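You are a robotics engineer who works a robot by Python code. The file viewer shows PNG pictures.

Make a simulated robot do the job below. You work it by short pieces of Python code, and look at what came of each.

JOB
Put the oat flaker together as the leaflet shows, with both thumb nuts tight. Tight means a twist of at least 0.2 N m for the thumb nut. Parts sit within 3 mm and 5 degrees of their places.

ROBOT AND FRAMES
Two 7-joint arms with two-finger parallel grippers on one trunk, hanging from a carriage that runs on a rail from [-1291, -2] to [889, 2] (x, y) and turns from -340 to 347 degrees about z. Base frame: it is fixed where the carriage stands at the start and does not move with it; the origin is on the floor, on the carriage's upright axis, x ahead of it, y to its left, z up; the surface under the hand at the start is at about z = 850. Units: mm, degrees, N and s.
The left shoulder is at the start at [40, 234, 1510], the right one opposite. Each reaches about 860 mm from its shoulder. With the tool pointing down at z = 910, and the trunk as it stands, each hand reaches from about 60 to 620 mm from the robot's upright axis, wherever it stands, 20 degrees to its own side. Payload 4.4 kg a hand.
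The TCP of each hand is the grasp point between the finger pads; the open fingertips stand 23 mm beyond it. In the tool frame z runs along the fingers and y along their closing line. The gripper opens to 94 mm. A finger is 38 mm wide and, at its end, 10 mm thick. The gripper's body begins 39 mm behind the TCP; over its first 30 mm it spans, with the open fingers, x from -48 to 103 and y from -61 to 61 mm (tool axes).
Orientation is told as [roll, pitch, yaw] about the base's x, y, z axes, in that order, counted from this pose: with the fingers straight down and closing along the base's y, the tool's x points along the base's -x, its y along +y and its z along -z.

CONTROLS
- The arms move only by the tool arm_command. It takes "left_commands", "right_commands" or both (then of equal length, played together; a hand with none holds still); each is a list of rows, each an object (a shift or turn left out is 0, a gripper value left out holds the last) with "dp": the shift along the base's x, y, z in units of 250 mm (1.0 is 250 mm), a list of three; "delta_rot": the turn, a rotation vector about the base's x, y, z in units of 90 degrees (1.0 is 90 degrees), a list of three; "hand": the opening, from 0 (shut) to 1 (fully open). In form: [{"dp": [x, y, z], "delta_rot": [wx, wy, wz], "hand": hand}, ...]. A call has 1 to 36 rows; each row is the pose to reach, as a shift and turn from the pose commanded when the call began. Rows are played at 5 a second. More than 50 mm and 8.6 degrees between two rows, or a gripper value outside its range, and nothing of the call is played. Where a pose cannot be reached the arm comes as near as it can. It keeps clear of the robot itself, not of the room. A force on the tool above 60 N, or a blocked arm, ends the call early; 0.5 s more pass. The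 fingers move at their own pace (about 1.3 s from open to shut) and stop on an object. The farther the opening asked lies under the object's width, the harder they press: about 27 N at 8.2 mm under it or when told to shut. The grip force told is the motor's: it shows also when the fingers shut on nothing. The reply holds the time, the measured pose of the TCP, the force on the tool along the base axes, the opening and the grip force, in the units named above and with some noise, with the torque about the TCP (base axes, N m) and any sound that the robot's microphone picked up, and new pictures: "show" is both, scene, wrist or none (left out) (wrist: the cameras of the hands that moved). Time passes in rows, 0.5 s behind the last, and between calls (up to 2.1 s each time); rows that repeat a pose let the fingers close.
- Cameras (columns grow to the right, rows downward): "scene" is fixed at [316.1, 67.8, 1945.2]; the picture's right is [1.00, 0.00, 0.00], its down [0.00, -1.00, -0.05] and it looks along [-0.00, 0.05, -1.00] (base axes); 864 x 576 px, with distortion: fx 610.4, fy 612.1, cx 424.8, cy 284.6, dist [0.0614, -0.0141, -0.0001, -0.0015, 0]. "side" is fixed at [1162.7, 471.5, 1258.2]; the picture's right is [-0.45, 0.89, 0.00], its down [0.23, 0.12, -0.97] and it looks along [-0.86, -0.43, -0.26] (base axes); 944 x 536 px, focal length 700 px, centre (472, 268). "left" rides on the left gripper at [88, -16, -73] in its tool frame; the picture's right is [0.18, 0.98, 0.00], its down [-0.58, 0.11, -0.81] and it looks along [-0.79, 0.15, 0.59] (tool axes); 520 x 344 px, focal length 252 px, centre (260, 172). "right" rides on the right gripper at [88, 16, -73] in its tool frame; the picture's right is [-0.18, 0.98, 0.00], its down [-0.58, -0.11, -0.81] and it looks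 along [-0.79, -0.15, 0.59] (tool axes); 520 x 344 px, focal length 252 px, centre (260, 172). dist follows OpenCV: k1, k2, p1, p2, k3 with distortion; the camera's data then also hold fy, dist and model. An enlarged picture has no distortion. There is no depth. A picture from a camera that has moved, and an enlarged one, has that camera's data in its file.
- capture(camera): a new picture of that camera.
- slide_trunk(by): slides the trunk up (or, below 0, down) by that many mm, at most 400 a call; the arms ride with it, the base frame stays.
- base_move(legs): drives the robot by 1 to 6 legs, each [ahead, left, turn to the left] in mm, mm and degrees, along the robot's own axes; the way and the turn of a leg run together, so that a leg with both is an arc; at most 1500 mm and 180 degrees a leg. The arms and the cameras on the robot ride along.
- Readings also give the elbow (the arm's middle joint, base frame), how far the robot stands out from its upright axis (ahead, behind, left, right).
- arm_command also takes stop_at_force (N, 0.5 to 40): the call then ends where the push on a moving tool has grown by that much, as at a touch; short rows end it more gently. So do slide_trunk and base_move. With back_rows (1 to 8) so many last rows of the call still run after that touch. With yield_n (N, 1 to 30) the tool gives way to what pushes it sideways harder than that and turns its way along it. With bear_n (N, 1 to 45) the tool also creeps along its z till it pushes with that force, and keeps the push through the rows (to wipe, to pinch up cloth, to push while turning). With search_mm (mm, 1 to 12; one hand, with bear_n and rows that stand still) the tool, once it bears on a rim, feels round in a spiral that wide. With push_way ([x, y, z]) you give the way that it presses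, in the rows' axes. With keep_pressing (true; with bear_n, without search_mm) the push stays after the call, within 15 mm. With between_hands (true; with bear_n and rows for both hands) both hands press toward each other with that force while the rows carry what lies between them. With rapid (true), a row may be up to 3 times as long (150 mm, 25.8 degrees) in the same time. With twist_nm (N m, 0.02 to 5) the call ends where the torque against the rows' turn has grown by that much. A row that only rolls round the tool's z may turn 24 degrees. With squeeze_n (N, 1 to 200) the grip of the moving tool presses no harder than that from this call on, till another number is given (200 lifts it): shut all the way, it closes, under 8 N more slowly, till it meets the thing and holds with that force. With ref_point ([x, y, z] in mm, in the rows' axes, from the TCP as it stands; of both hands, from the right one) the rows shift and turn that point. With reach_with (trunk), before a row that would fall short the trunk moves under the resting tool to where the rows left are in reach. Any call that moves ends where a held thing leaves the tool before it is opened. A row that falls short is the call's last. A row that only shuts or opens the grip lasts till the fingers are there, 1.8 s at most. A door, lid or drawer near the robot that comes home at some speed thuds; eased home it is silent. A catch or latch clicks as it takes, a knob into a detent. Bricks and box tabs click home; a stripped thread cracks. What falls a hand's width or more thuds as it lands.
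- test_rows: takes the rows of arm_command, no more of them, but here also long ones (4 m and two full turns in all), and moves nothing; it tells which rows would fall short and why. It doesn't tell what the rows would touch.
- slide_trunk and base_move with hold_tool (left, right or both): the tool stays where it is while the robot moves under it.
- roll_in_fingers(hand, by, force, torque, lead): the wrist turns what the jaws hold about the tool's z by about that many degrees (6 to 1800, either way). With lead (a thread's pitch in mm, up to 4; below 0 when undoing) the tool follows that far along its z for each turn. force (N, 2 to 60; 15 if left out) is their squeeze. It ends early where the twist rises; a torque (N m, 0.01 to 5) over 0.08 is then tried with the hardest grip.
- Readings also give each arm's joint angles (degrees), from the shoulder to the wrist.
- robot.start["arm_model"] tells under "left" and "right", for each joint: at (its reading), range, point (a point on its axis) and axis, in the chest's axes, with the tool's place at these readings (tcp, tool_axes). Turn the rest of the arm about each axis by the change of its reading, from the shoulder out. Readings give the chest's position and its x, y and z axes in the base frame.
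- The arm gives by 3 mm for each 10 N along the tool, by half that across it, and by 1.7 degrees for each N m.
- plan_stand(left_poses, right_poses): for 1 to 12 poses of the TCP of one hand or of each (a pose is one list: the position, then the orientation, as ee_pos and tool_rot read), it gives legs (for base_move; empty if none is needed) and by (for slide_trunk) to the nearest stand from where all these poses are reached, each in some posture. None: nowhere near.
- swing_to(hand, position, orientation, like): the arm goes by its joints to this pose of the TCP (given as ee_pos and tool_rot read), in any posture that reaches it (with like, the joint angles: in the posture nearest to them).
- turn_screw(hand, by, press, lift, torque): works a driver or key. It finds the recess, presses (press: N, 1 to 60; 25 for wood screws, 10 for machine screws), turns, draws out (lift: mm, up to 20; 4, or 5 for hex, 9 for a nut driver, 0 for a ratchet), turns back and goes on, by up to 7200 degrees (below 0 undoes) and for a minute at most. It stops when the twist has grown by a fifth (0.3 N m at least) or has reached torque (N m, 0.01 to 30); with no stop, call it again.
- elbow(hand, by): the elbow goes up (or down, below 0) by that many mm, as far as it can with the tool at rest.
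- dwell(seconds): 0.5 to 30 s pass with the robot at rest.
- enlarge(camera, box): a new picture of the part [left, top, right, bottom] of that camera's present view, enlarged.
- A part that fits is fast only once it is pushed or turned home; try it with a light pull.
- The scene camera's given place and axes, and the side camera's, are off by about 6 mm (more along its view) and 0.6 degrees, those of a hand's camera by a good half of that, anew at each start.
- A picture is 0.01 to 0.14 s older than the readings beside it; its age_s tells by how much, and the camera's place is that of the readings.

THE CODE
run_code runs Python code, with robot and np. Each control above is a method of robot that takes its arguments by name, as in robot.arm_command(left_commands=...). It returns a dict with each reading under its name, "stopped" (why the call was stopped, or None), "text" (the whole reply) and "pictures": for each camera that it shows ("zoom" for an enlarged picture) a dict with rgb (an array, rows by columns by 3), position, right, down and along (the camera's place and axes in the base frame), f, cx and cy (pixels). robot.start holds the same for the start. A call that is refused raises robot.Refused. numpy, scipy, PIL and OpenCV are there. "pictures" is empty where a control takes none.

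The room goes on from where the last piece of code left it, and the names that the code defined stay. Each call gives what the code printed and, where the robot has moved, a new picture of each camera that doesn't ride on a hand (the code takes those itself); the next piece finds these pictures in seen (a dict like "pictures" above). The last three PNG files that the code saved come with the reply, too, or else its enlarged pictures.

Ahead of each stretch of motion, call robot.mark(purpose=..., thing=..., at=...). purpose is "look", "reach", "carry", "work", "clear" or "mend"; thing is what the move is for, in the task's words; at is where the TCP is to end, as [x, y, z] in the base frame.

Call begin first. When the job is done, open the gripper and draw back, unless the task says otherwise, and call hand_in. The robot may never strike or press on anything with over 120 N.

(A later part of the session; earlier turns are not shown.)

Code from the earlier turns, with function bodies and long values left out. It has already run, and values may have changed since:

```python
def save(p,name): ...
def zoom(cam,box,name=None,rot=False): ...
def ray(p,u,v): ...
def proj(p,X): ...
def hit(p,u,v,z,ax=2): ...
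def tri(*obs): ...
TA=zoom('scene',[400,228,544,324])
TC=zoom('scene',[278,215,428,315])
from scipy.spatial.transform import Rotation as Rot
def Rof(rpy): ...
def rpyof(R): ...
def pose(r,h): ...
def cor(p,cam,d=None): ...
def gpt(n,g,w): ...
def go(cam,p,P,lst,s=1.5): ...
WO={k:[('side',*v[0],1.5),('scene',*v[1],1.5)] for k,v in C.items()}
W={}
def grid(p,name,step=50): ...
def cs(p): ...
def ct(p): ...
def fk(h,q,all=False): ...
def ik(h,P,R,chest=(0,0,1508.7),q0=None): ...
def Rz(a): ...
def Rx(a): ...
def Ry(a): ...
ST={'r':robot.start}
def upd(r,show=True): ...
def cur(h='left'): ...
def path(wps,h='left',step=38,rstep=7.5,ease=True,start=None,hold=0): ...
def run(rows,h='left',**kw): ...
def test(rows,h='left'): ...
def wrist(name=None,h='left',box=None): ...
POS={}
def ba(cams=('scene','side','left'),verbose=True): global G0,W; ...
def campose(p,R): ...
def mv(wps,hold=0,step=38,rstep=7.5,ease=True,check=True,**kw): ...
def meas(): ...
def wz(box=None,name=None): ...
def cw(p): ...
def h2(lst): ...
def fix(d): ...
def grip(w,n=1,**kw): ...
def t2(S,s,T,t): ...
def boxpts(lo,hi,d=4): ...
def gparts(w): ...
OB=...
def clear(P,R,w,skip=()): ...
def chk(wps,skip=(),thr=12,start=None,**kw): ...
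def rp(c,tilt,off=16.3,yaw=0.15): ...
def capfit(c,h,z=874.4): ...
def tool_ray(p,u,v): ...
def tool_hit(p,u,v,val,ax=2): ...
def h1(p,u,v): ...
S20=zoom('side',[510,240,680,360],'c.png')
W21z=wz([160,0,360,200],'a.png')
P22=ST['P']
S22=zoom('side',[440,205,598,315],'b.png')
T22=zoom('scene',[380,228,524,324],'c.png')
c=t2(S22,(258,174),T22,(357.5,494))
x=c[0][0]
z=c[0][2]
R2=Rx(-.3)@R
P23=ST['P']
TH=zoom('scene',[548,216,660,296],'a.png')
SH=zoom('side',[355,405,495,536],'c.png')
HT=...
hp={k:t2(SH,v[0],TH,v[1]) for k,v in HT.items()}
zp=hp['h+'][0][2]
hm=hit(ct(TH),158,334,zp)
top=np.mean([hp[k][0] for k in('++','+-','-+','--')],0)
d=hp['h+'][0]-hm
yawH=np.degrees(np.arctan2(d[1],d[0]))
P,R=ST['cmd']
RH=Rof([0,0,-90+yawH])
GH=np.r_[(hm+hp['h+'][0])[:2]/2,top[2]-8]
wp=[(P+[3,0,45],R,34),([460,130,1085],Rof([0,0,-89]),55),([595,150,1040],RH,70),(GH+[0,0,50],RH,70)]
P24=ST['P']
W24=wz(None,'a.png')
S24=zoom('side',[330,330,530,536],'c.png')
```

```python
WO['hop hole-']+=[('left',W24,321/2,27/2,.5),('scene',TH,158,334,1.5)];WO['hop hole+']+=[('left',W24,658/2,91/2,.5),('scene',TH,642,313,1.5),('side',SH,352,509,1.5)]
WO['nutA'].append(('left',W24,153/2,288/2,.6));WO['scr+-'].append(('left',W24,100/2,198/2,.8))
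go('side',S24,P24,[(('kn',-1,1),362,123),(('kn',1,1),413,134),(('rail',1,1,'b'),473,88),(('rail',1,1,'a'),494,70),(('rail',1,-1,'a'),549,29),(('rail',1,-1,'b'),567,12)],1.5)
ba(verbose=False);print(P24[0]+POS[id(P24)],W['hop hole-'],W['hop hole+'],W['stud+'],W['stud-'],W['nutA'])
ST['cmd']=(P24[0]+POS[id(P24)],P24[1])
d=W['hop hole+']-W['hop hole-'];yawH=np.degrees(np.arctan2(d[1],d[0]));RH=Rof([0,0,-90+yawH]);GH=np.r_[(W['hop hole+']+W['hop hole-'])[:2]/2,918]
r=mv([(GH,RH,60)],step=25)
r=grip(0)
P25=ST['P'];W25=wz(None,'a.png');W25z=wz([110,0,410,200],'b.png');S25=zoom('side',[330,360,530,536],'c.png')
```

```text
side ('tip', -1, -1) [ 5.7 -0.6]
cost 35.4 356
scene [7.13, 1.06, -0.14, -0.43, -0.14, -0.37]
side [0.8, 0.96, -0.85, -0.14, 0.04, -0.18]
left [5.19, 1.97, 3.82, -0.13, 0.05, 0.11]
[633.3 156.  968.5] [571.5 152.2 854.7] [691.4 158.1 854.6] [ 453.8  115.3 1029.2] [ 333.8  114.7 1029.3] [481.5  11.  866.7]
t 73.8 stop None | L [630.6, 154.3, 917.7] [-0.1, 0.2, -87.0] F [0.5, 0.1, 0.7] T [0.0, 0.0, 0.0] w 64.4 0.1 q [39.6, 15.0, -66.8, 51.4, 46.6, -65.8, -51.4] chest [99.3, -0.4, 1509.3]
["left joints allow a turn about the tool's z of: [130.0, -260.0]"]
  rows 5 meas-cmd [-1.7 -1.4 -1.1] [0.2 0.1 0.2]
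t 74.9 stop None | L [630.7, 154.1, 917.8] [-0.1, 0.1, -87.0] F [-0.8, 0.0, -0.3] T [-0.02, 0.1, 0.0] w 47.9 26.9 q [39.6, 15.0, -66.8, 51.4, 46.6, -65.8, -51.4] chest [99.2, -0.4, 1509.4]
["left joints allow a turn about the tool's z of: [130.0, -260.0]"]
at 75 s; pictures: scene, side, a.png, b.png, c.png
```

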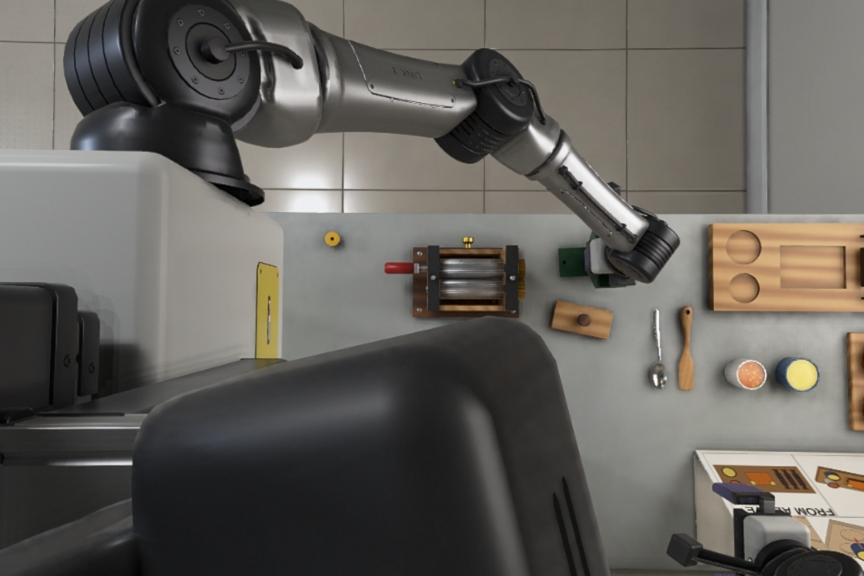

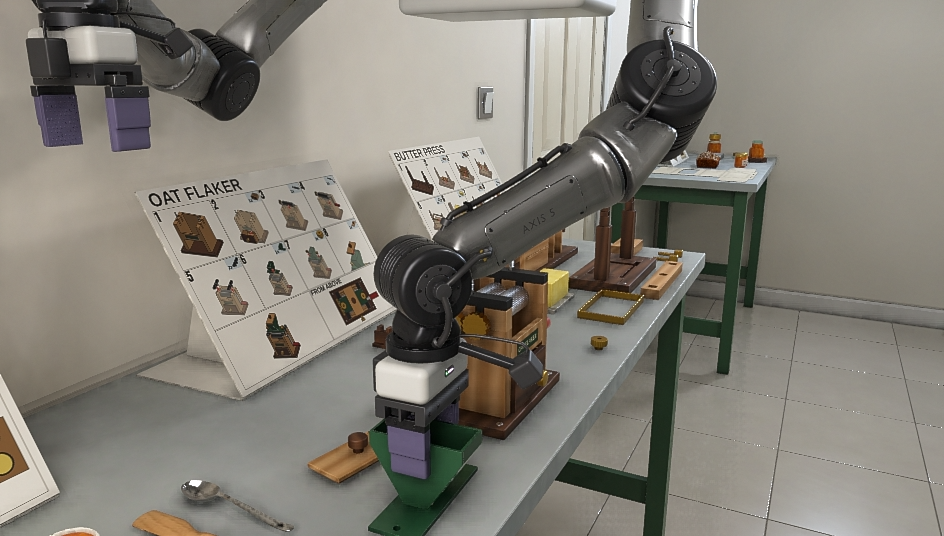

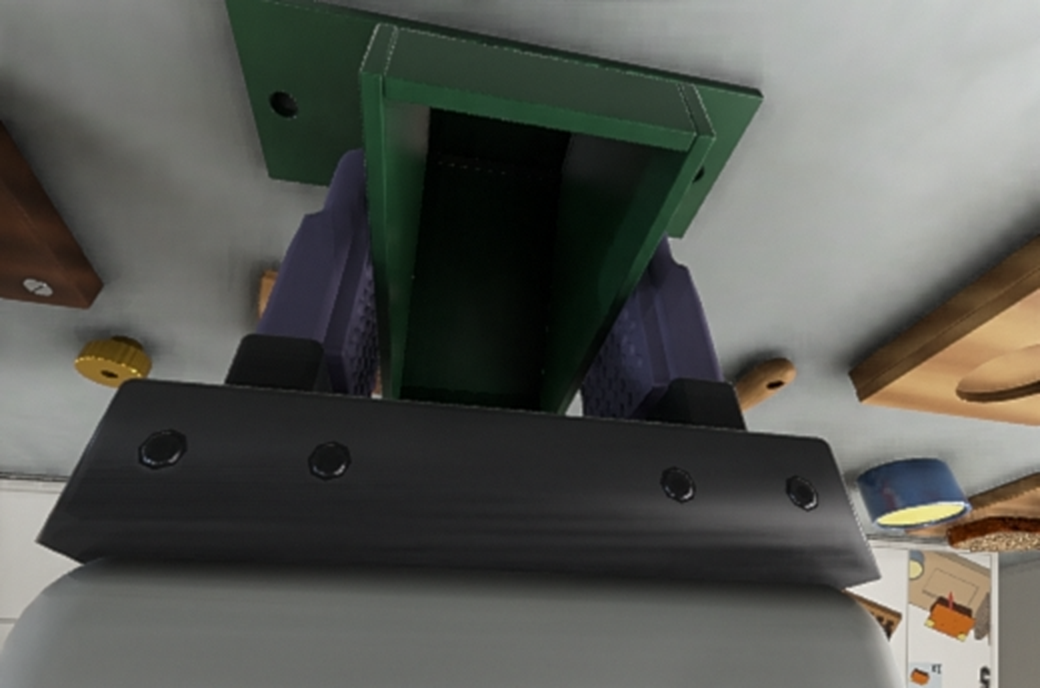

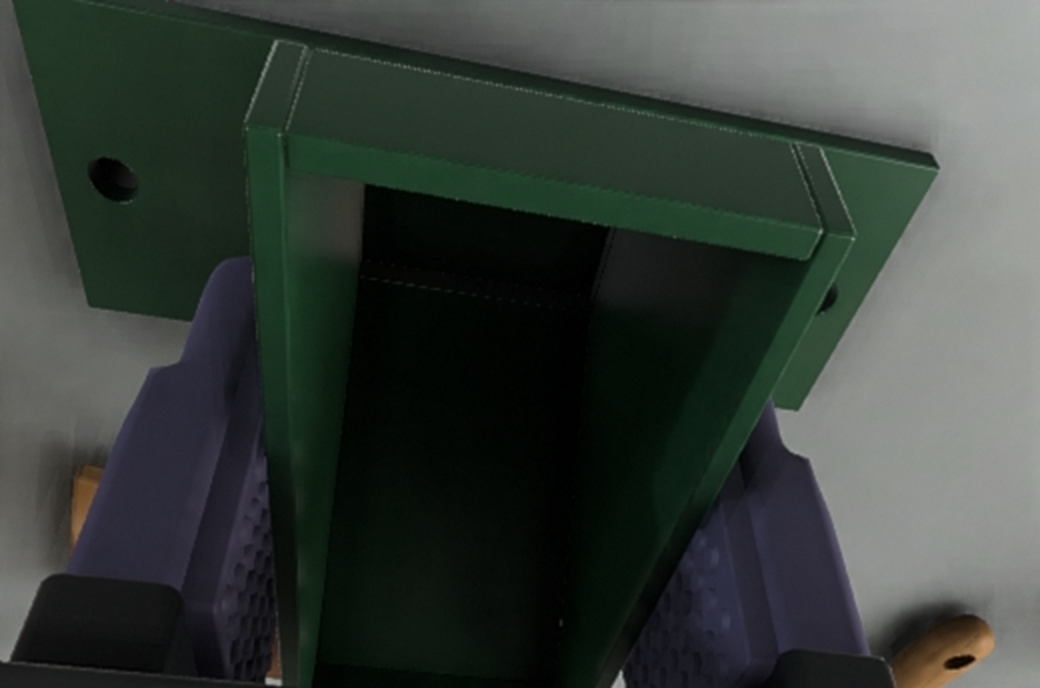

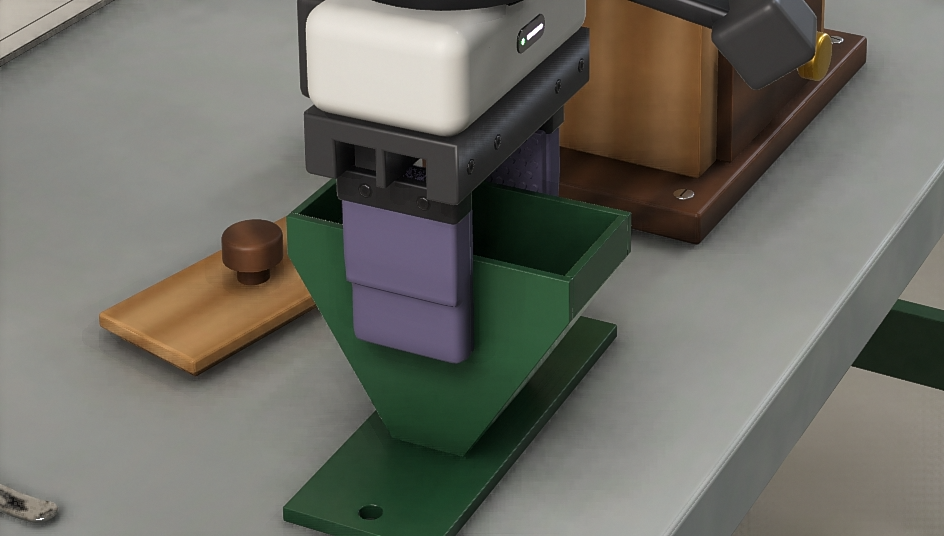

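```python
print(tool_hit(W25z,113/2,180/2,63))
mid=(W['stud+']+W['stud-'])/2;d=W['stud+']-W['stud-'];yawF=np.degrees(np.arctan2(d[1],d[0]));print(mid,yawF)
RF=Rof([0,0,-90+yawF]);ST['held']=48
wp=[([629,153,990],RH,None),([590,142,1095],Rof([0,0,-88]),None),([500,125,1122],Rof([0,0,-89]),None),([402,115.5,1119],RF,None),([mid[0],mid[1]-.7,1102],RF,None)]
robot.mark(purpose='carry',thing='hopper',at=[mid[0],mid[1],1078.5])
r=mv(wp,step=42)
P26=ST['P'];W26=wz([110,0,410,200],'a.png');S26=zoom('side',[415,200,573,320],'b.png');T26=zoom('scene',[400,228,544,324],'c.png')
```

```text
[  1.2 -60.4  63. ]
[ 393.8  115.  1029.2] 0.31784333123435937
t 77.8 stop None | L [392.3, 115.0, 1102.3] [-0.1, 0.3, -89.4] F [0.6, -0.1, -1.8] T [-0.03, -0.02, -0.01] w 47.9 26.9 q [29.7, 35.5, -71.4, 126.4, 39.6, -99.7, -11.5] chest [98.0, -0.4, 1510.9]
["left joints allow a turn about the tool's z of: [210.0, -210.0]"]
  rows 12 meas-cmd [-1.8  0.1  0.1] [0.3 0.1 0.3]
at 78 s; pictures: scene, side, a.png, b.png, c.png
```

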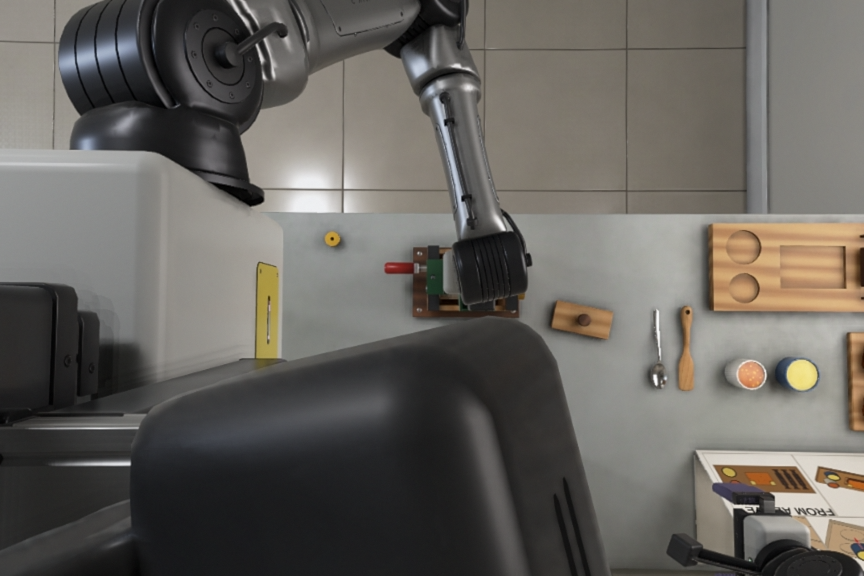

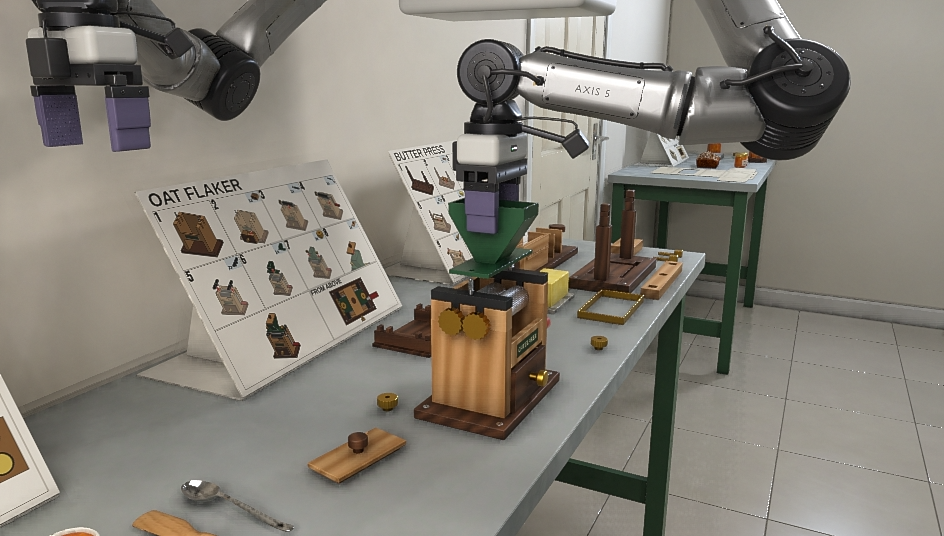

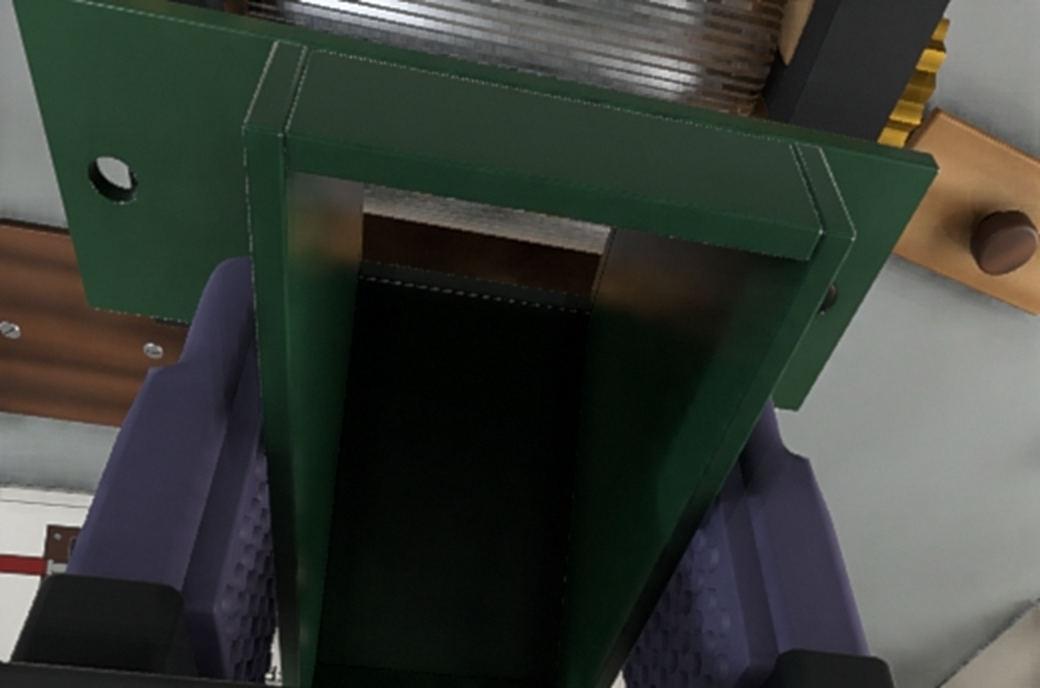

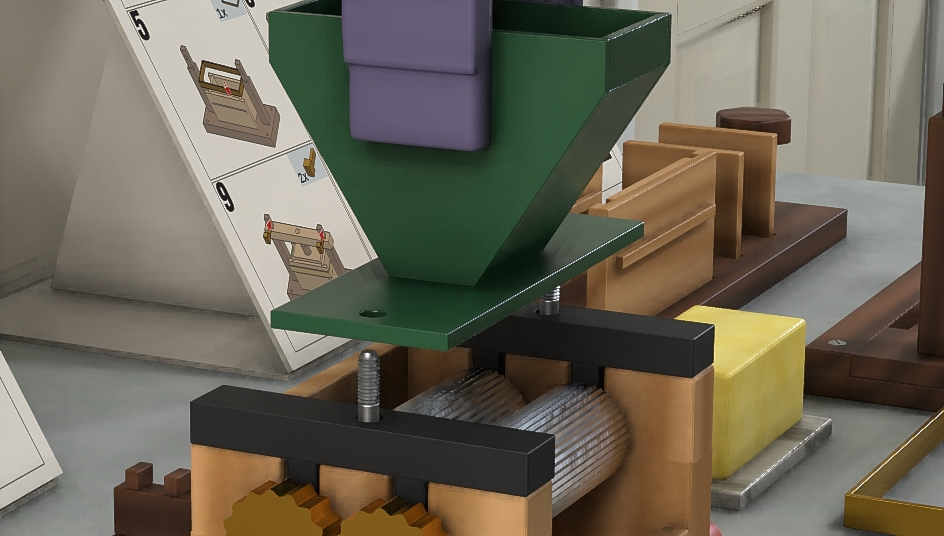

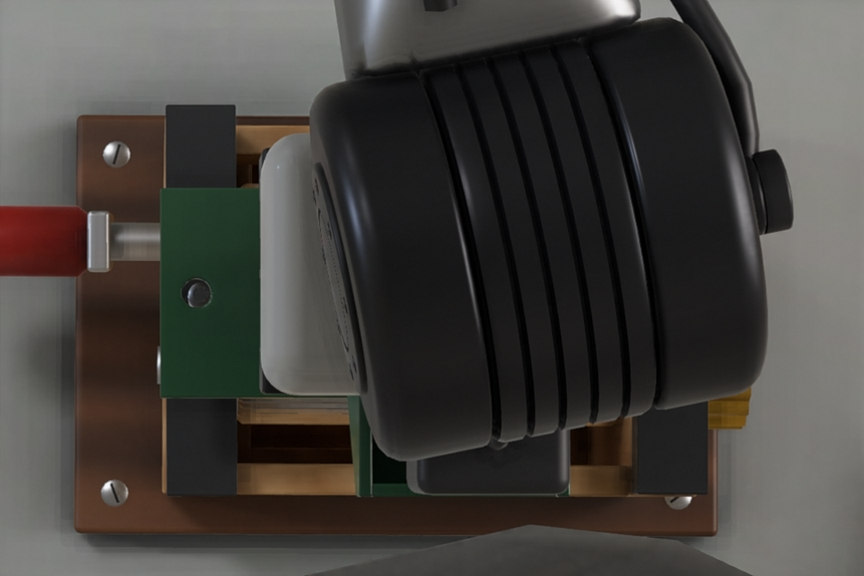

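```python
cm=t2(S26,(644,223),T26,(160.5,188));print('corner -+',cm);z=cm[0][2]
hm=hit(ct(T26),195.5,293,z);print('h-',hm,'stud-',hit(ct(TA),200,296,1029.3),W['stud-'])
xp=hm[0]+120
print('h+',hit(cs(S26),372,314,xp,0),'stud+',hit(cs(S26),369,352,453.8,0),W['stud+'])
print('corners',hit(cs(S26),271,310,xp+9,0),hit(cs(S26),447,334,xp+9,0),hit(ct(T26),161,397,z),hit(ct(T26),160.5,188,z))
print('edge',hit(ct(T26),165,397,z),hit(ct(T26),345,397.5,z))
```

```text
corner -+ (array([ 323.7,  140.7, 1039.4]), [0.1, 0.1])
h- [ 332.5  114.9 1039.4] stud- [ 333.8  114.7 1029.3] [ 333.8  114.7 1029.3]
h+ [ 452.5  115.4 1039.7] stud+ [ 453.8  115.2 1029.5] [ 453.8  115.3 1029.2]
corners [ 461.5   90.1 1039.7] [ 461.5  141.6 1039.8] [ 324.2   89.1 1039.4] [ 323.7  140.8 1039.4]
edge [ 325.2   89.1 1039.4] [ 369.7   89.3 1039.4]
at 78 s; pictures: none, as the robot has not moved
```

```python
P,R=ST['cmd'];dd=np.array([1.3,-.2,0])
r=mv([(P+dd+[0,0,-3],R,None),(P+dd+[0,0,-13],R,None),(P+dd+[0,0,-27],R,None)],step=5,stop_at_force=6)
P27=ST['P'];S27=zoom('side',[415,215,573,335],'b.png');T27=zoom('scene',[400,228,544,324],'c.png');print(P27[0]-P26[0])
```

```text
t 79.9 stop stopped in row 8 (left hand): the force on the tool changed by as much as was asked; the commanded pose now lies on the row's line, as far along as the tool got | L [394.4, 114.5, 1079.6] [-0.1, 0.0, -89.6] F [-0.1, 0.0, -0.1] T [0.06, -0.1, 0.01] w 47.9 26.9 q [28.4, 35.4, -72.4, 123.3, 37.8, -96.2, -13.1] chest [98.0, -0.4, 1510.8]
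["left joints allow a turn about the tool's z of: [210.0, -230.0]", "stopped in row 8 (left hand): the force on the tool changed by as much as was asked; the commanded pose now lies on the row's line, as far along as the tool got"]
  meas [ 393.8  113.7 1079.7]
[  1.8  -0.7 -22.4]
at 80 s; pictures: scene, side, b.png, c.png
```

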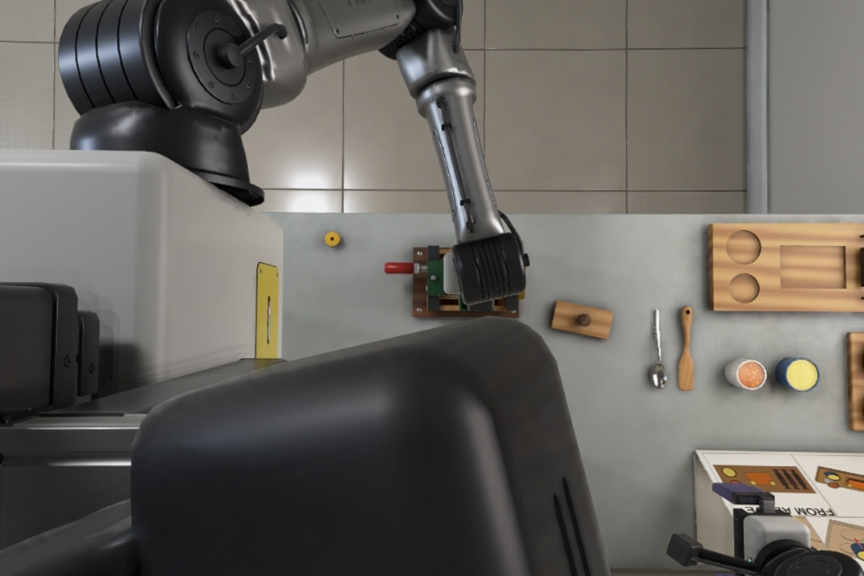

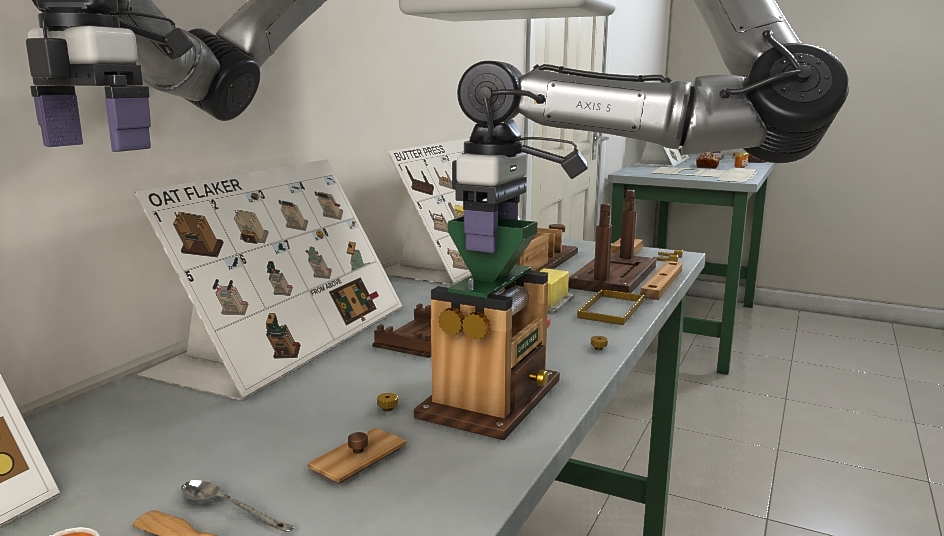

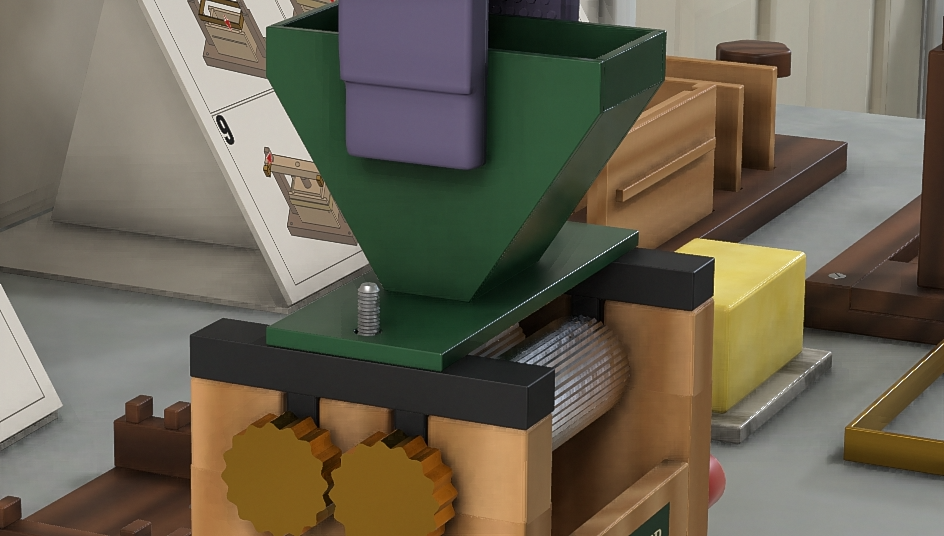

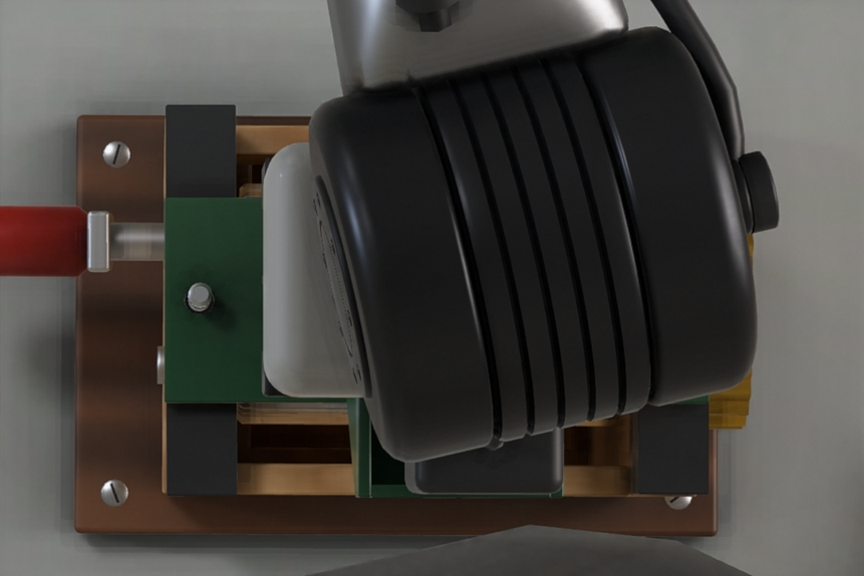

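```python
print('funnel top',hit(cs(S27),267,27,417.7,0),hit(cs(S27),601,63,417.7,0),'plate',hit(cs(S27),267,327,462.8,0),hit(cs(S27),442,354,462.8,0),hit(cs(S27),442,370,462.8,0),'stud',hit(cs(S27),369,284,453.8,0))
print('finger tip',hit(cs(S27),350,156,427,0),P27[0])
nb=W['nutB'];print('nut',[hit(cs(S20),u,v,nb[0]+dx,0) for u,v,dx in [(453,441,0),(529,441,0),(453,466,0),(529,467,0),(471,484,0),(507,485,0)]])
print('nut dia',hit(ct(TC),269,137,866.6),hit(ct(TC),353,137,866.6))
Z=zoom('side',[459,270,485,296],'a.png')
P,R=ST['cmd'];ST['held']=0;del OB['hopper'],OB['hopplate']
OB['hopper']=([369.7,64.5,1015],[417.9,165,1087.2]);OB['hopplate']=([324.5,88.5,1011],[463,141,1015.7])
robot.mark(purpose='clear',thing='hopper',at=(P+[0,0,48]).tolist())
r=grip(62)
RN=Rof([0,0,0]);GN=W['nutA']+[0,0,15]
wp=[(P+[1,-2,46],R,62),([445,50,1135],Rof([0,0,-62]),50),([483,4,1050],Rof([0,0,-24]),42),(GN+[0,0,42],RN,42)]
chk(wp+[(GN,RN,38)],thr=12,step=45,skip=('nutA',))
```

```text
funnel top [ 417.7   65.3 1087.8] [ 417.7  165.  1087.5] plate [ 462.8   89.4 1016.8] [ 462.8  141.  1016.6] [ 462.8  141.1 1012.3] stud [ 453.8  115.2 1029.8]
finger tip [ 427.    95.8 1056.6] [ 393.8  113.7 1079.7]
nut [array([156. , 176.2, 863.8]), array([156. , 203.3, 868.5]), array([156. , 176.6, 854.5]), array([156. , 203.8, 858.9]), array([156. , 183.5, 848.9]), array([156. , 196.4, 850.9])]
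nut dia [143.1 190.  866.6] [168.9 190.2 866.6]
t 80.7 stop None | L [394.3, 114.5, 1079.6] [0.0, 0.0, -89.6] F [-0.1, -0.8, -0.5] T [-0.03, 0.03, 0.0] w 62.1 0.0 q [28.4, 35.4, -72.4, 123.3, 37.7, -96.1, -13.0] chest [98.0, -0.4, 1510.9]
["left joints allow a turn about the tool's z of: [210.0, -230.0]"]
0 [ 394.1  113.2 1106.1] [(6.5, 'tip-1', 'hopper'), (7.0, 'tip1', 'hopper')]
14 [481.7   9.8 959.8] [(6.9, 'rail', 'cap+'), (6.9, 'rail', 'wall+')]
15 [481.5  11.  923. ] [(7.0, 'rail', 'cap+'), (7.0, 'rail', 'wall+')]
16 [481.5  11.  895.1] [(7.0, 'rail', 'wall+'), (7.0, 'wrist', 'back')]
17 [481.5  11.  881.7] [(7.0, 'rail', 'wall+'), (7.0, 'wrist', 'back')]
checked 18
at 81 s; pictures: scene, side, a.png
```

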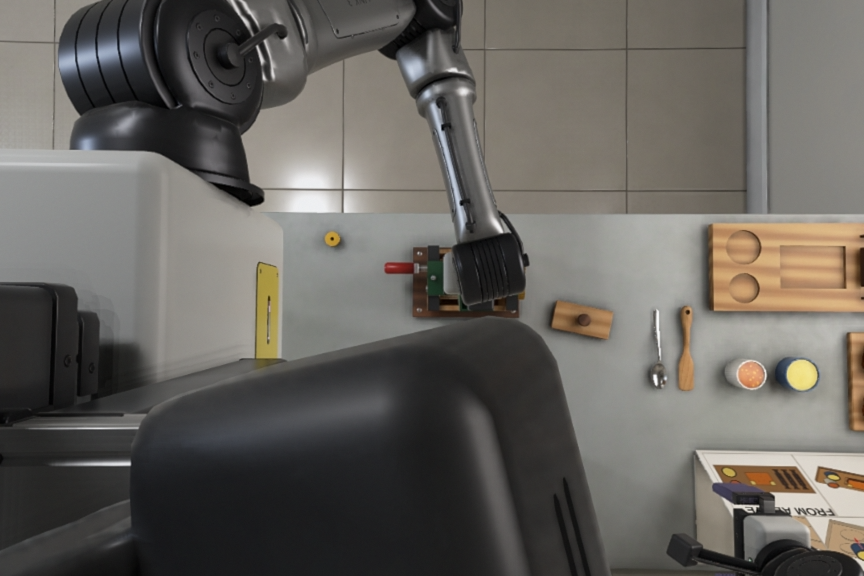

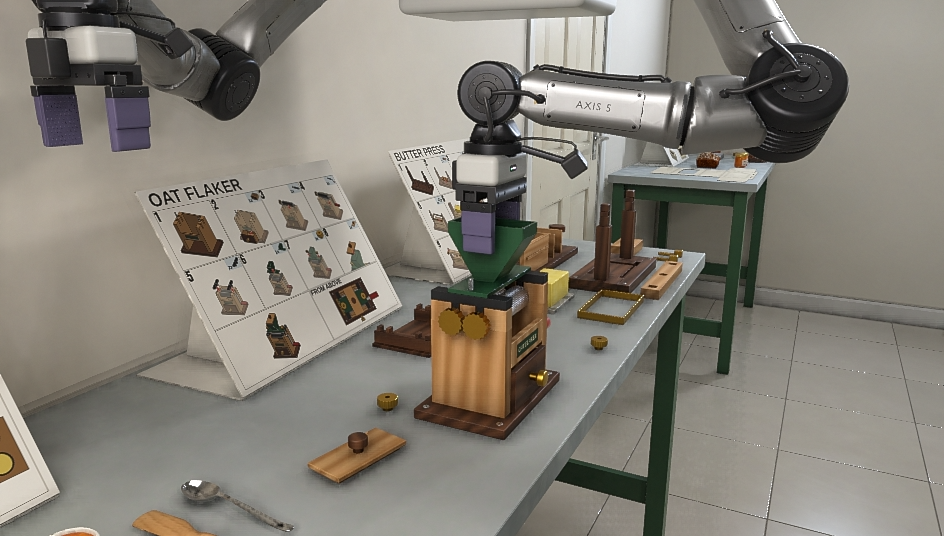

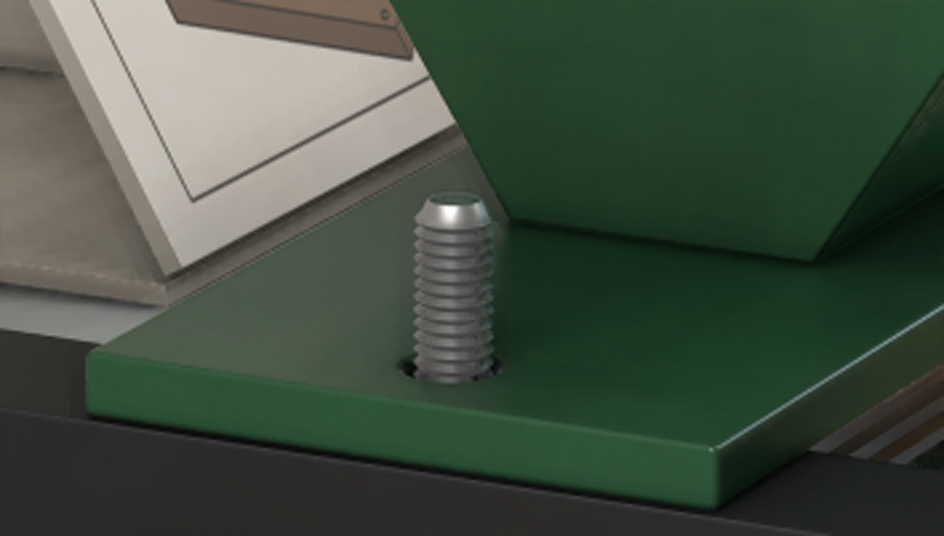

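```python
OB['hopper']=([369.7,64.5,1016],[417.9,165,1087.8]);OB['hopplate']=([324.5,88.5,1011],[463,141,1016.7])
def armclear(h,P,R,q0=None,ch=None):
    ch=np.array(ST['r']['chest position']) if ch is None else ch
    q,e,el=ik(h,np.array(P,float),R,ch,q0 if q0 is not None else ST['r'][h+'_joint angles']);pts=np.array(fk(h,q,True)[2])+ch
    X=np.linspace(pts[3],pts[5],30);rad=np.interp(np.linspace(0,1,30),[0,.15,.4,1],[58,50,38,38]);out=[]
    for k,(lo,hi) in OB.items():
        d=np.linalg.norm(np.maximum(np.maximum(np.array(lo)-X,X-np.array(hi)),0),axis=1)-rad;out.append((round(float(d.min())),k))
    # leaflet: sloping sheet
    n=np.array([0,.866,.5]);s=np.clip((X-[0,-178,852])@[0,-.5,.866],0,304);Y=np.c_[np.clip(X[:,0],130,550),-178-.5*s,852+.866*s];out.append((round(float((np.linalg.norm(X-Y,axis=1)-rad).min())),'leaflet'))
    return q.round(0),round(e,1),el.round(0),sorted(out)[:2]
print('L nutA',armclear('left',GN,RN))
for y in (0,45,90): print('R nutA',y,armclear('right',GN,Rof([0,0,y])))
for y in (90,0,-90): print('R stud',y,armclear('right',[453.8,115.3,1055],Rof([0,0,y])))
for y in (-45,0,45): print('L nutB',y,armclear('left',W['nutB']+[0,0,15],Rof([0,0,y])))
for y in (0,): print('L stud',y,armclear('left',[333.8,114.7,1055],Rof([0,0,y])))
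for y in (-90,-10): print('L lid',y,armclear('left',[599,50,893],Rof([0,0,y])))
print(ST['r']['right_ee_pos'],ST['r']['right_tool_rot'],ST['r']['right_joint angles'],ST['r']['right_elbow'])
```

```text
L nutA (array([ 19.,   4., -56.,  66.,  19., -74.,  49.]), np.float64(0.0), array([ 275.,  236., 1161.]), [(-38, 'hopper'), (16, 'cap+')])
R nutA 0 (array([ 15.,  -2., -47.,  63.,  10., -75.,  44.]), np.float64(0.0), array([ 257., -198., 1156.]), [(28, 'cap+'), (35, 'wall+')])
R nutA 45 (array([ 20.,   2., -58.,  63.,  18., -74.,   6.]), np.float64(0.0), array([ 282., -218., 1164.]), [(28, 'cap+'), (35, 'wall+')])
R nutA 90 (array([ 25.,   4., -68.,  63.,  26., -71., -33.]), np.float64(0.0), array([ 306., -232., 1175.]), [(28, 'cap+'), (35, 'wall+')])
R stud 90 (array([ 32.,  -2., -72.,  86.,  30., -98., -17.]), np.float64(0.0), array([ 345., -192., 1200.]), [(89, 'hopper'), (104, 'leaflet')])
R stud 0 (array([  18.,   -9.,  -54.,   86.,   10., -104.,   56.]), np.float64(0.0), array([ 270., -151., 1169.]), [(80, 'hopper'), (124, 'leaflet')])
R stud -90 (array([   7.,  -20.,  -38.,   86.,  -12., -104.,  128.]), np.float64(0.0), array([ 202.,  -89., 1171.]), [(77, 'hopper'), (148, 'stud+')])
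L nutB -45 (array([-12.,  41., -71., 107.,   1., -64.,  31.]), np.float64(0.0), array([  87.,  460., 1215.]), [(125, 'handle'), (127, 'crank')])
L nutB 0 (array([-27.,  35., -50., 107.,  -1., -64.,  58.]), np.float64(0.0), array([  11.,  428., 1215.]), [(125, 'handle'), (127, 'crank')])
L nutB 45 (array([-43.,  12., -19., 107.,  -5., -62.,  69.]), np.float64(0.0), array([ -93.,  303., 1223.]), [(125, 'handle'), (127, 'crank')])
L stud 0 (array([  -3.,   25.,  -47.,  127.,   15., -105.,   55.]), np.float64(0.0), array([ 141.,  373., 1162.]), [(96, 'hopper'), (147, 'stud-')])
L lid -90 (array([ 39.,   3., -71.,  43.,  43., -63., -47.]), np.float64(0.0), array([ 380.,  225., 1224.]), [(46, 'hopper'), (69, 'stud+')])
L lid -10 (array([ 35.,   1., -58.,  43.,  33., -66.,  28.]), np.float64(0.0), array([ 364.,  215., 1211.]), [(34, 'hopper'), (62, 'stud+')])
[689.2, -194.7, 1210.3] [0.0, 0.1, 0.1] [42.7, 15.3, -27.6, 82.6, 32.3, -114.7, 26.7] [405.9, -318.9, 1260.3]
at 81 s; pictures: none, as the robot has not moved
```

```python
OFF={'left':np.array([88,-16,-73.]),'right':np.array([88,16,-73.])}
CMD={'left':ST['cmd'],'right':(np.array([688.3,-195.2,1210.8]),Rof([0,.1,.1]))};ST['handright']=94.;PM={}
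def meas(h):
    P,R,w=cur(h);p=robot.capture(camera=h)['pictures'][h]
    PM[h]=((P+np.array(p['position'])-R@OFF[h])/2,R,w);return PM[h]
def wz(h,box=None,name=None):
    p=wrist(name,h=h,box=box);p['P']=PM[h];p['position']=PM[h][0]+PM[h][1]@OFF[h];p['hand']=h;return p
def tool_ray(p,u,v):
    q=cor(p,p.get('hand','left'));o,d=ray(q,u,v);P,R,_=p['P'];return R.T@(o-P),R.T@d
def show(r,hs):
    ST['r']=r
    for h in hs: print('t',r['t'],h,r[h+'_ee_pos'],r[h+'_tool_rot'],'F',r[h+'_contact_force'],'T',r[h+'_ft_torque'],'w',r[h+'_gripper_width'],r[h+'_gripper_force'],'q',r[h+'_joint angles'],'el',r[h+'_elbow'],'cz',r['chest position'][2])
    extra=[l for l in r['text'].split('\n') if not any(l.startswith(x) for x in('t:','left_','right_','trunk travel','robot x','stands out','chest '))]
    if extra: print(extra)
def mv2(d,check=True,step=40,rstep=7.8,hold=0,ease=True,**kw):
    rows={h:path(w,h=h,step=step,rstep=rstep,ease=ease,hold=hold,start=(*CMD[h],ST['hand'+h])) for h,w in d.items()}
    n=max(map(len,rows.values()));a={h+'_commands':v+[v[-1]]*(n-len(v)) for h,v in rows.items()}
    if check:
        t=robot.test_rows(**a)['text']
        if any(x in t for x in('short','cannot',"can't")) or 'every row is in reach' not in t: print('NOT MOVED:',t);return None
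    r=robot.arm_command(**a,**kw);show(r,d)
    for h,wps in d.items():
        if 'hand' in rows[h][-1]: ST['hand'+h]=rows[h][-1]['hand']*94
        m=meas(h)
        if r['stopped'] is None and 'bear_n' not in kw: CMD[h]=(np.array(wps[-1][0],float),wps[-1][1]);print('  rows',n,'meas-cmd',m[0]-CMD[h][0])
        else: CMD[h]=m[:2];print('  meas',m[0])
    return r
def grip(h,w,**kw):
    r=robot.arm_command(**{h+'_commands':[{'hand':w/94}]},**kw);ST['hand'+h]=w;show(r,[h]);meas(h);return r
def chk2(h,wps,skip=(),thr=12,**kw):
    P,R=CMD[h];w=ST['hand'+h];rows=path(wps,h=h,start=(P,R,w),**kw);q=ST['r'][h+'_joint angles']
    for i,r in enumerate(rows):
        p=P+250*np.array(r['dp']);RR=Rot.from_rotvec(np.array(r['delta_rot'])*np.pi/2).as_matrix()@R
        c=clear(p,RR@np.diag([1,1 if h=='left' else -1,1]),max(r.get('hand',w/94)*94,ST.get('held',0)),skip);a=armclear(h,p,RR,q);q=a[0]
        if c[0][0]<thr or a[3][0][0]<25: print(i,p,c,a[3])
    print('checked',len(rows),q)
P,R=CMD['left'];GNB=W['nutB']+[0,0,15];RNB=Rof([0,0,0]);RNA=Rof([0,0,90])
wl=[(P+[-1,1,46],R,62),([320,160,1140],Rof([0,0,-65]),50),([185,190,1060],Rof([0,0,-25]),42),(GNB+[0,0,42],RNB,42)]
wr=[([600,-110,1130],Rof([0,0,35]),65),([490,-5,1030],Rof([0,0,75]),42),(GN+[0,0,42],RNA,42)]
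chk2('left',wl,skip=('nutB',));chk2('right',wr+[(GN,RNA,38)],skip=('nutA',))
```

```text
0 [ 393.7  113.9 1102.6] [(6.6, 'tip1', 'hopper'), (6.9, 'tip-1', 'hopper')] [(133, 'hopper'), (201, 'stud-')]
checked 17 [  17.   45. -108.  116.    4.  -69.  102.]
12 [482.6   8.8 959.4] [(9.5, 'box', 'cap+'), (11.6, 'box', 'wall+')] [(37, 'leaflet'), (54, 'hopper')]
13 [481.5  11.  921.4] [(7.1, 'box', 'cap+'), (7.1, 'box', 'wall+')] [(43, 'leaflet'), (45, 'hopper')]
14 [481.5  11.  894.4] [(7.0, 'wrist', 'back'), (7.0, 'wrist', 'cap+')] [(35, 'cap+'), (43, 'wall+')]
15 [481.5  11.  881.7] [(7.0, 'wrist', 'back'), (7.0, 'wrist', 'cap+')] [(28, 'cap+'), (35, 'wall+')]
checked 16 [ 28.   5. -74.  63.  30. -70. -30.]
at 81 s; pictures: none, as the robot has not moved
```

```python
robot.mark(purpose='reach',thing='thumb nuts',at=GN.tolist())
r=mv2({'left':wl,'right':wr},step=45,rstep=8.2)
P28=PM['right'];P28l=PM['left'];W28=wz('right',None,'a.png');W28z=wz('right',[160,0,360,132],'b.png');S28=zoom('side',[310,270,470,425],'c.png')
```

```text
NOT MOVED: left hand would fall short: row 7, 8, 9, 10, 11 (row 7: joint 4 at its end (1 is at the shoulder); short by 20.0 mm and 5.0 degrees; another posture of the arm reaches the last pose; with reach_with the robot looks for a place from which the rows are in reach)
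Traceback (most recent call last):
  File "code54", line 4, in <module>
    P28=PM['right'];P28l=PM['left'];W28=wz('right',None,'a.png');W28z=wz('right',[160,0,360,132],'b.png');S28=zoom('side',[310,270,470,425],'c.png')
        ~~^^^^^^^^^
KeyError: 'right'
at 81 s; pictures: scene, side
```

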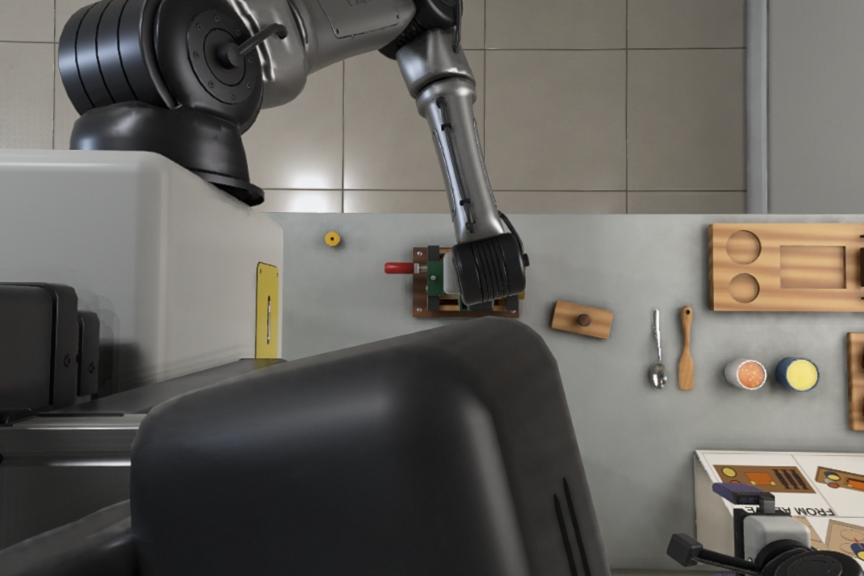

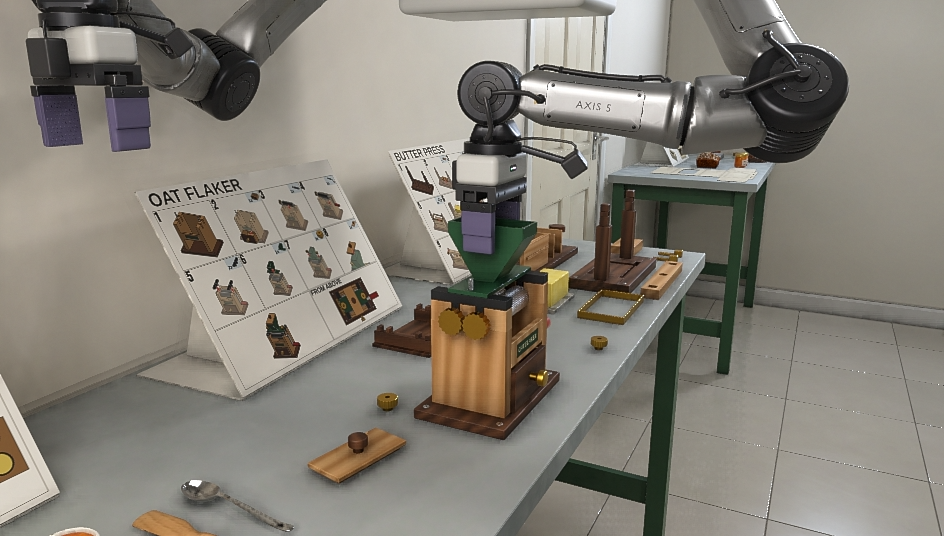

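```python
wl=[(P+[-1,0,42],R,62),([330,116,1121],Rof([0,0,-74]),52),([262,142,1062],Rof([0,0,-52]),42),([172,184,988],Rof([0,0,-18]),None),(GNB+[0,0,42],RNB,42)]
chk2('left',wl,skip=('nutB',))
r=mv2({'left':wl,'right':wr},step=45,rstep=8.2)
if r:
    P28=PM['right'];P28l=PM['left'];W28=wz('right',None,'a.png');W28z=wz('right',[160,0,360,132],'b.png');S28=zoom('side',[310,270,470,425],'c.png')
```

```text
0 [ 393.6  113.7 1105. ] [(6.5, 'tip1', 'hopper'), (7.0, 'tip-1', 'hopper')] [(135, 'hopper'), (203, 'stud-')]
1 [ 390.3  113.8 1121.7] [(11.1, 'tip1', 'hopper'), (14.5, 'tip-1', 'hopper')] [(149, 'hopper'), (217, 'stud-')]
2 [ 363.   114.5 1121.5] [(10.7, 'tip1', 'hopper'), (32.7, 'fing1', 'hopper')] [(148, 'hopper'), (212, 'stud-')]
3 [ 330.6  116.  1121. ] [(10.2, 'tip1', 'hopper'), (32.2, 'fing1', 'hopper')] [(151, 'hopper'), (210, 'stud-')]
checked 16 [-19.  42. -62. 116.   0. -70.  70.]
t 81.7 left [392.0, 112.2, 1111.5] [0.1, -0.1, -89.4] F [-0.5, 0.6, 0.1] T [-0.02, -0.04, 0.01] w 55.8 0.0 q [30.0, 35.4, -70.9, 127.8, 40.3, -100.7, -10.7] el [309.8, 429.1, 1237.1] cz 1511.0
t 81.7 right [674.1, -179.0, 1196.1] [-0.2, 0.0, 6.5] F [-0.3, 0.1, -0.3] T [0.01, -0.04, 0.01] w 78.4 0.1 q [42.3, 17.8, -33.8, 85.1, 37.1, -111.9, 26.3] el [402.9, -333.9, 1259.0] cz 1511.0
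["left joints allow a turn about the tool's z of: [210.0, -200.0]", "right joints allow a turn about the tool's z of: [150.0, -210.0]", 'the right forearm leant on something, up to 20 N', 'stops so far: 1', 'stopped in row 3 (right hand): the arm was blocked (forearm on something outside); the commanded pose is now the measured one']
  meas [ 391.4  112.9 1111.3]
  meas [ 673.8 -178.6 1196.5]
at 82 s; pictures: scene, side, a.png, b.png, c.png
```

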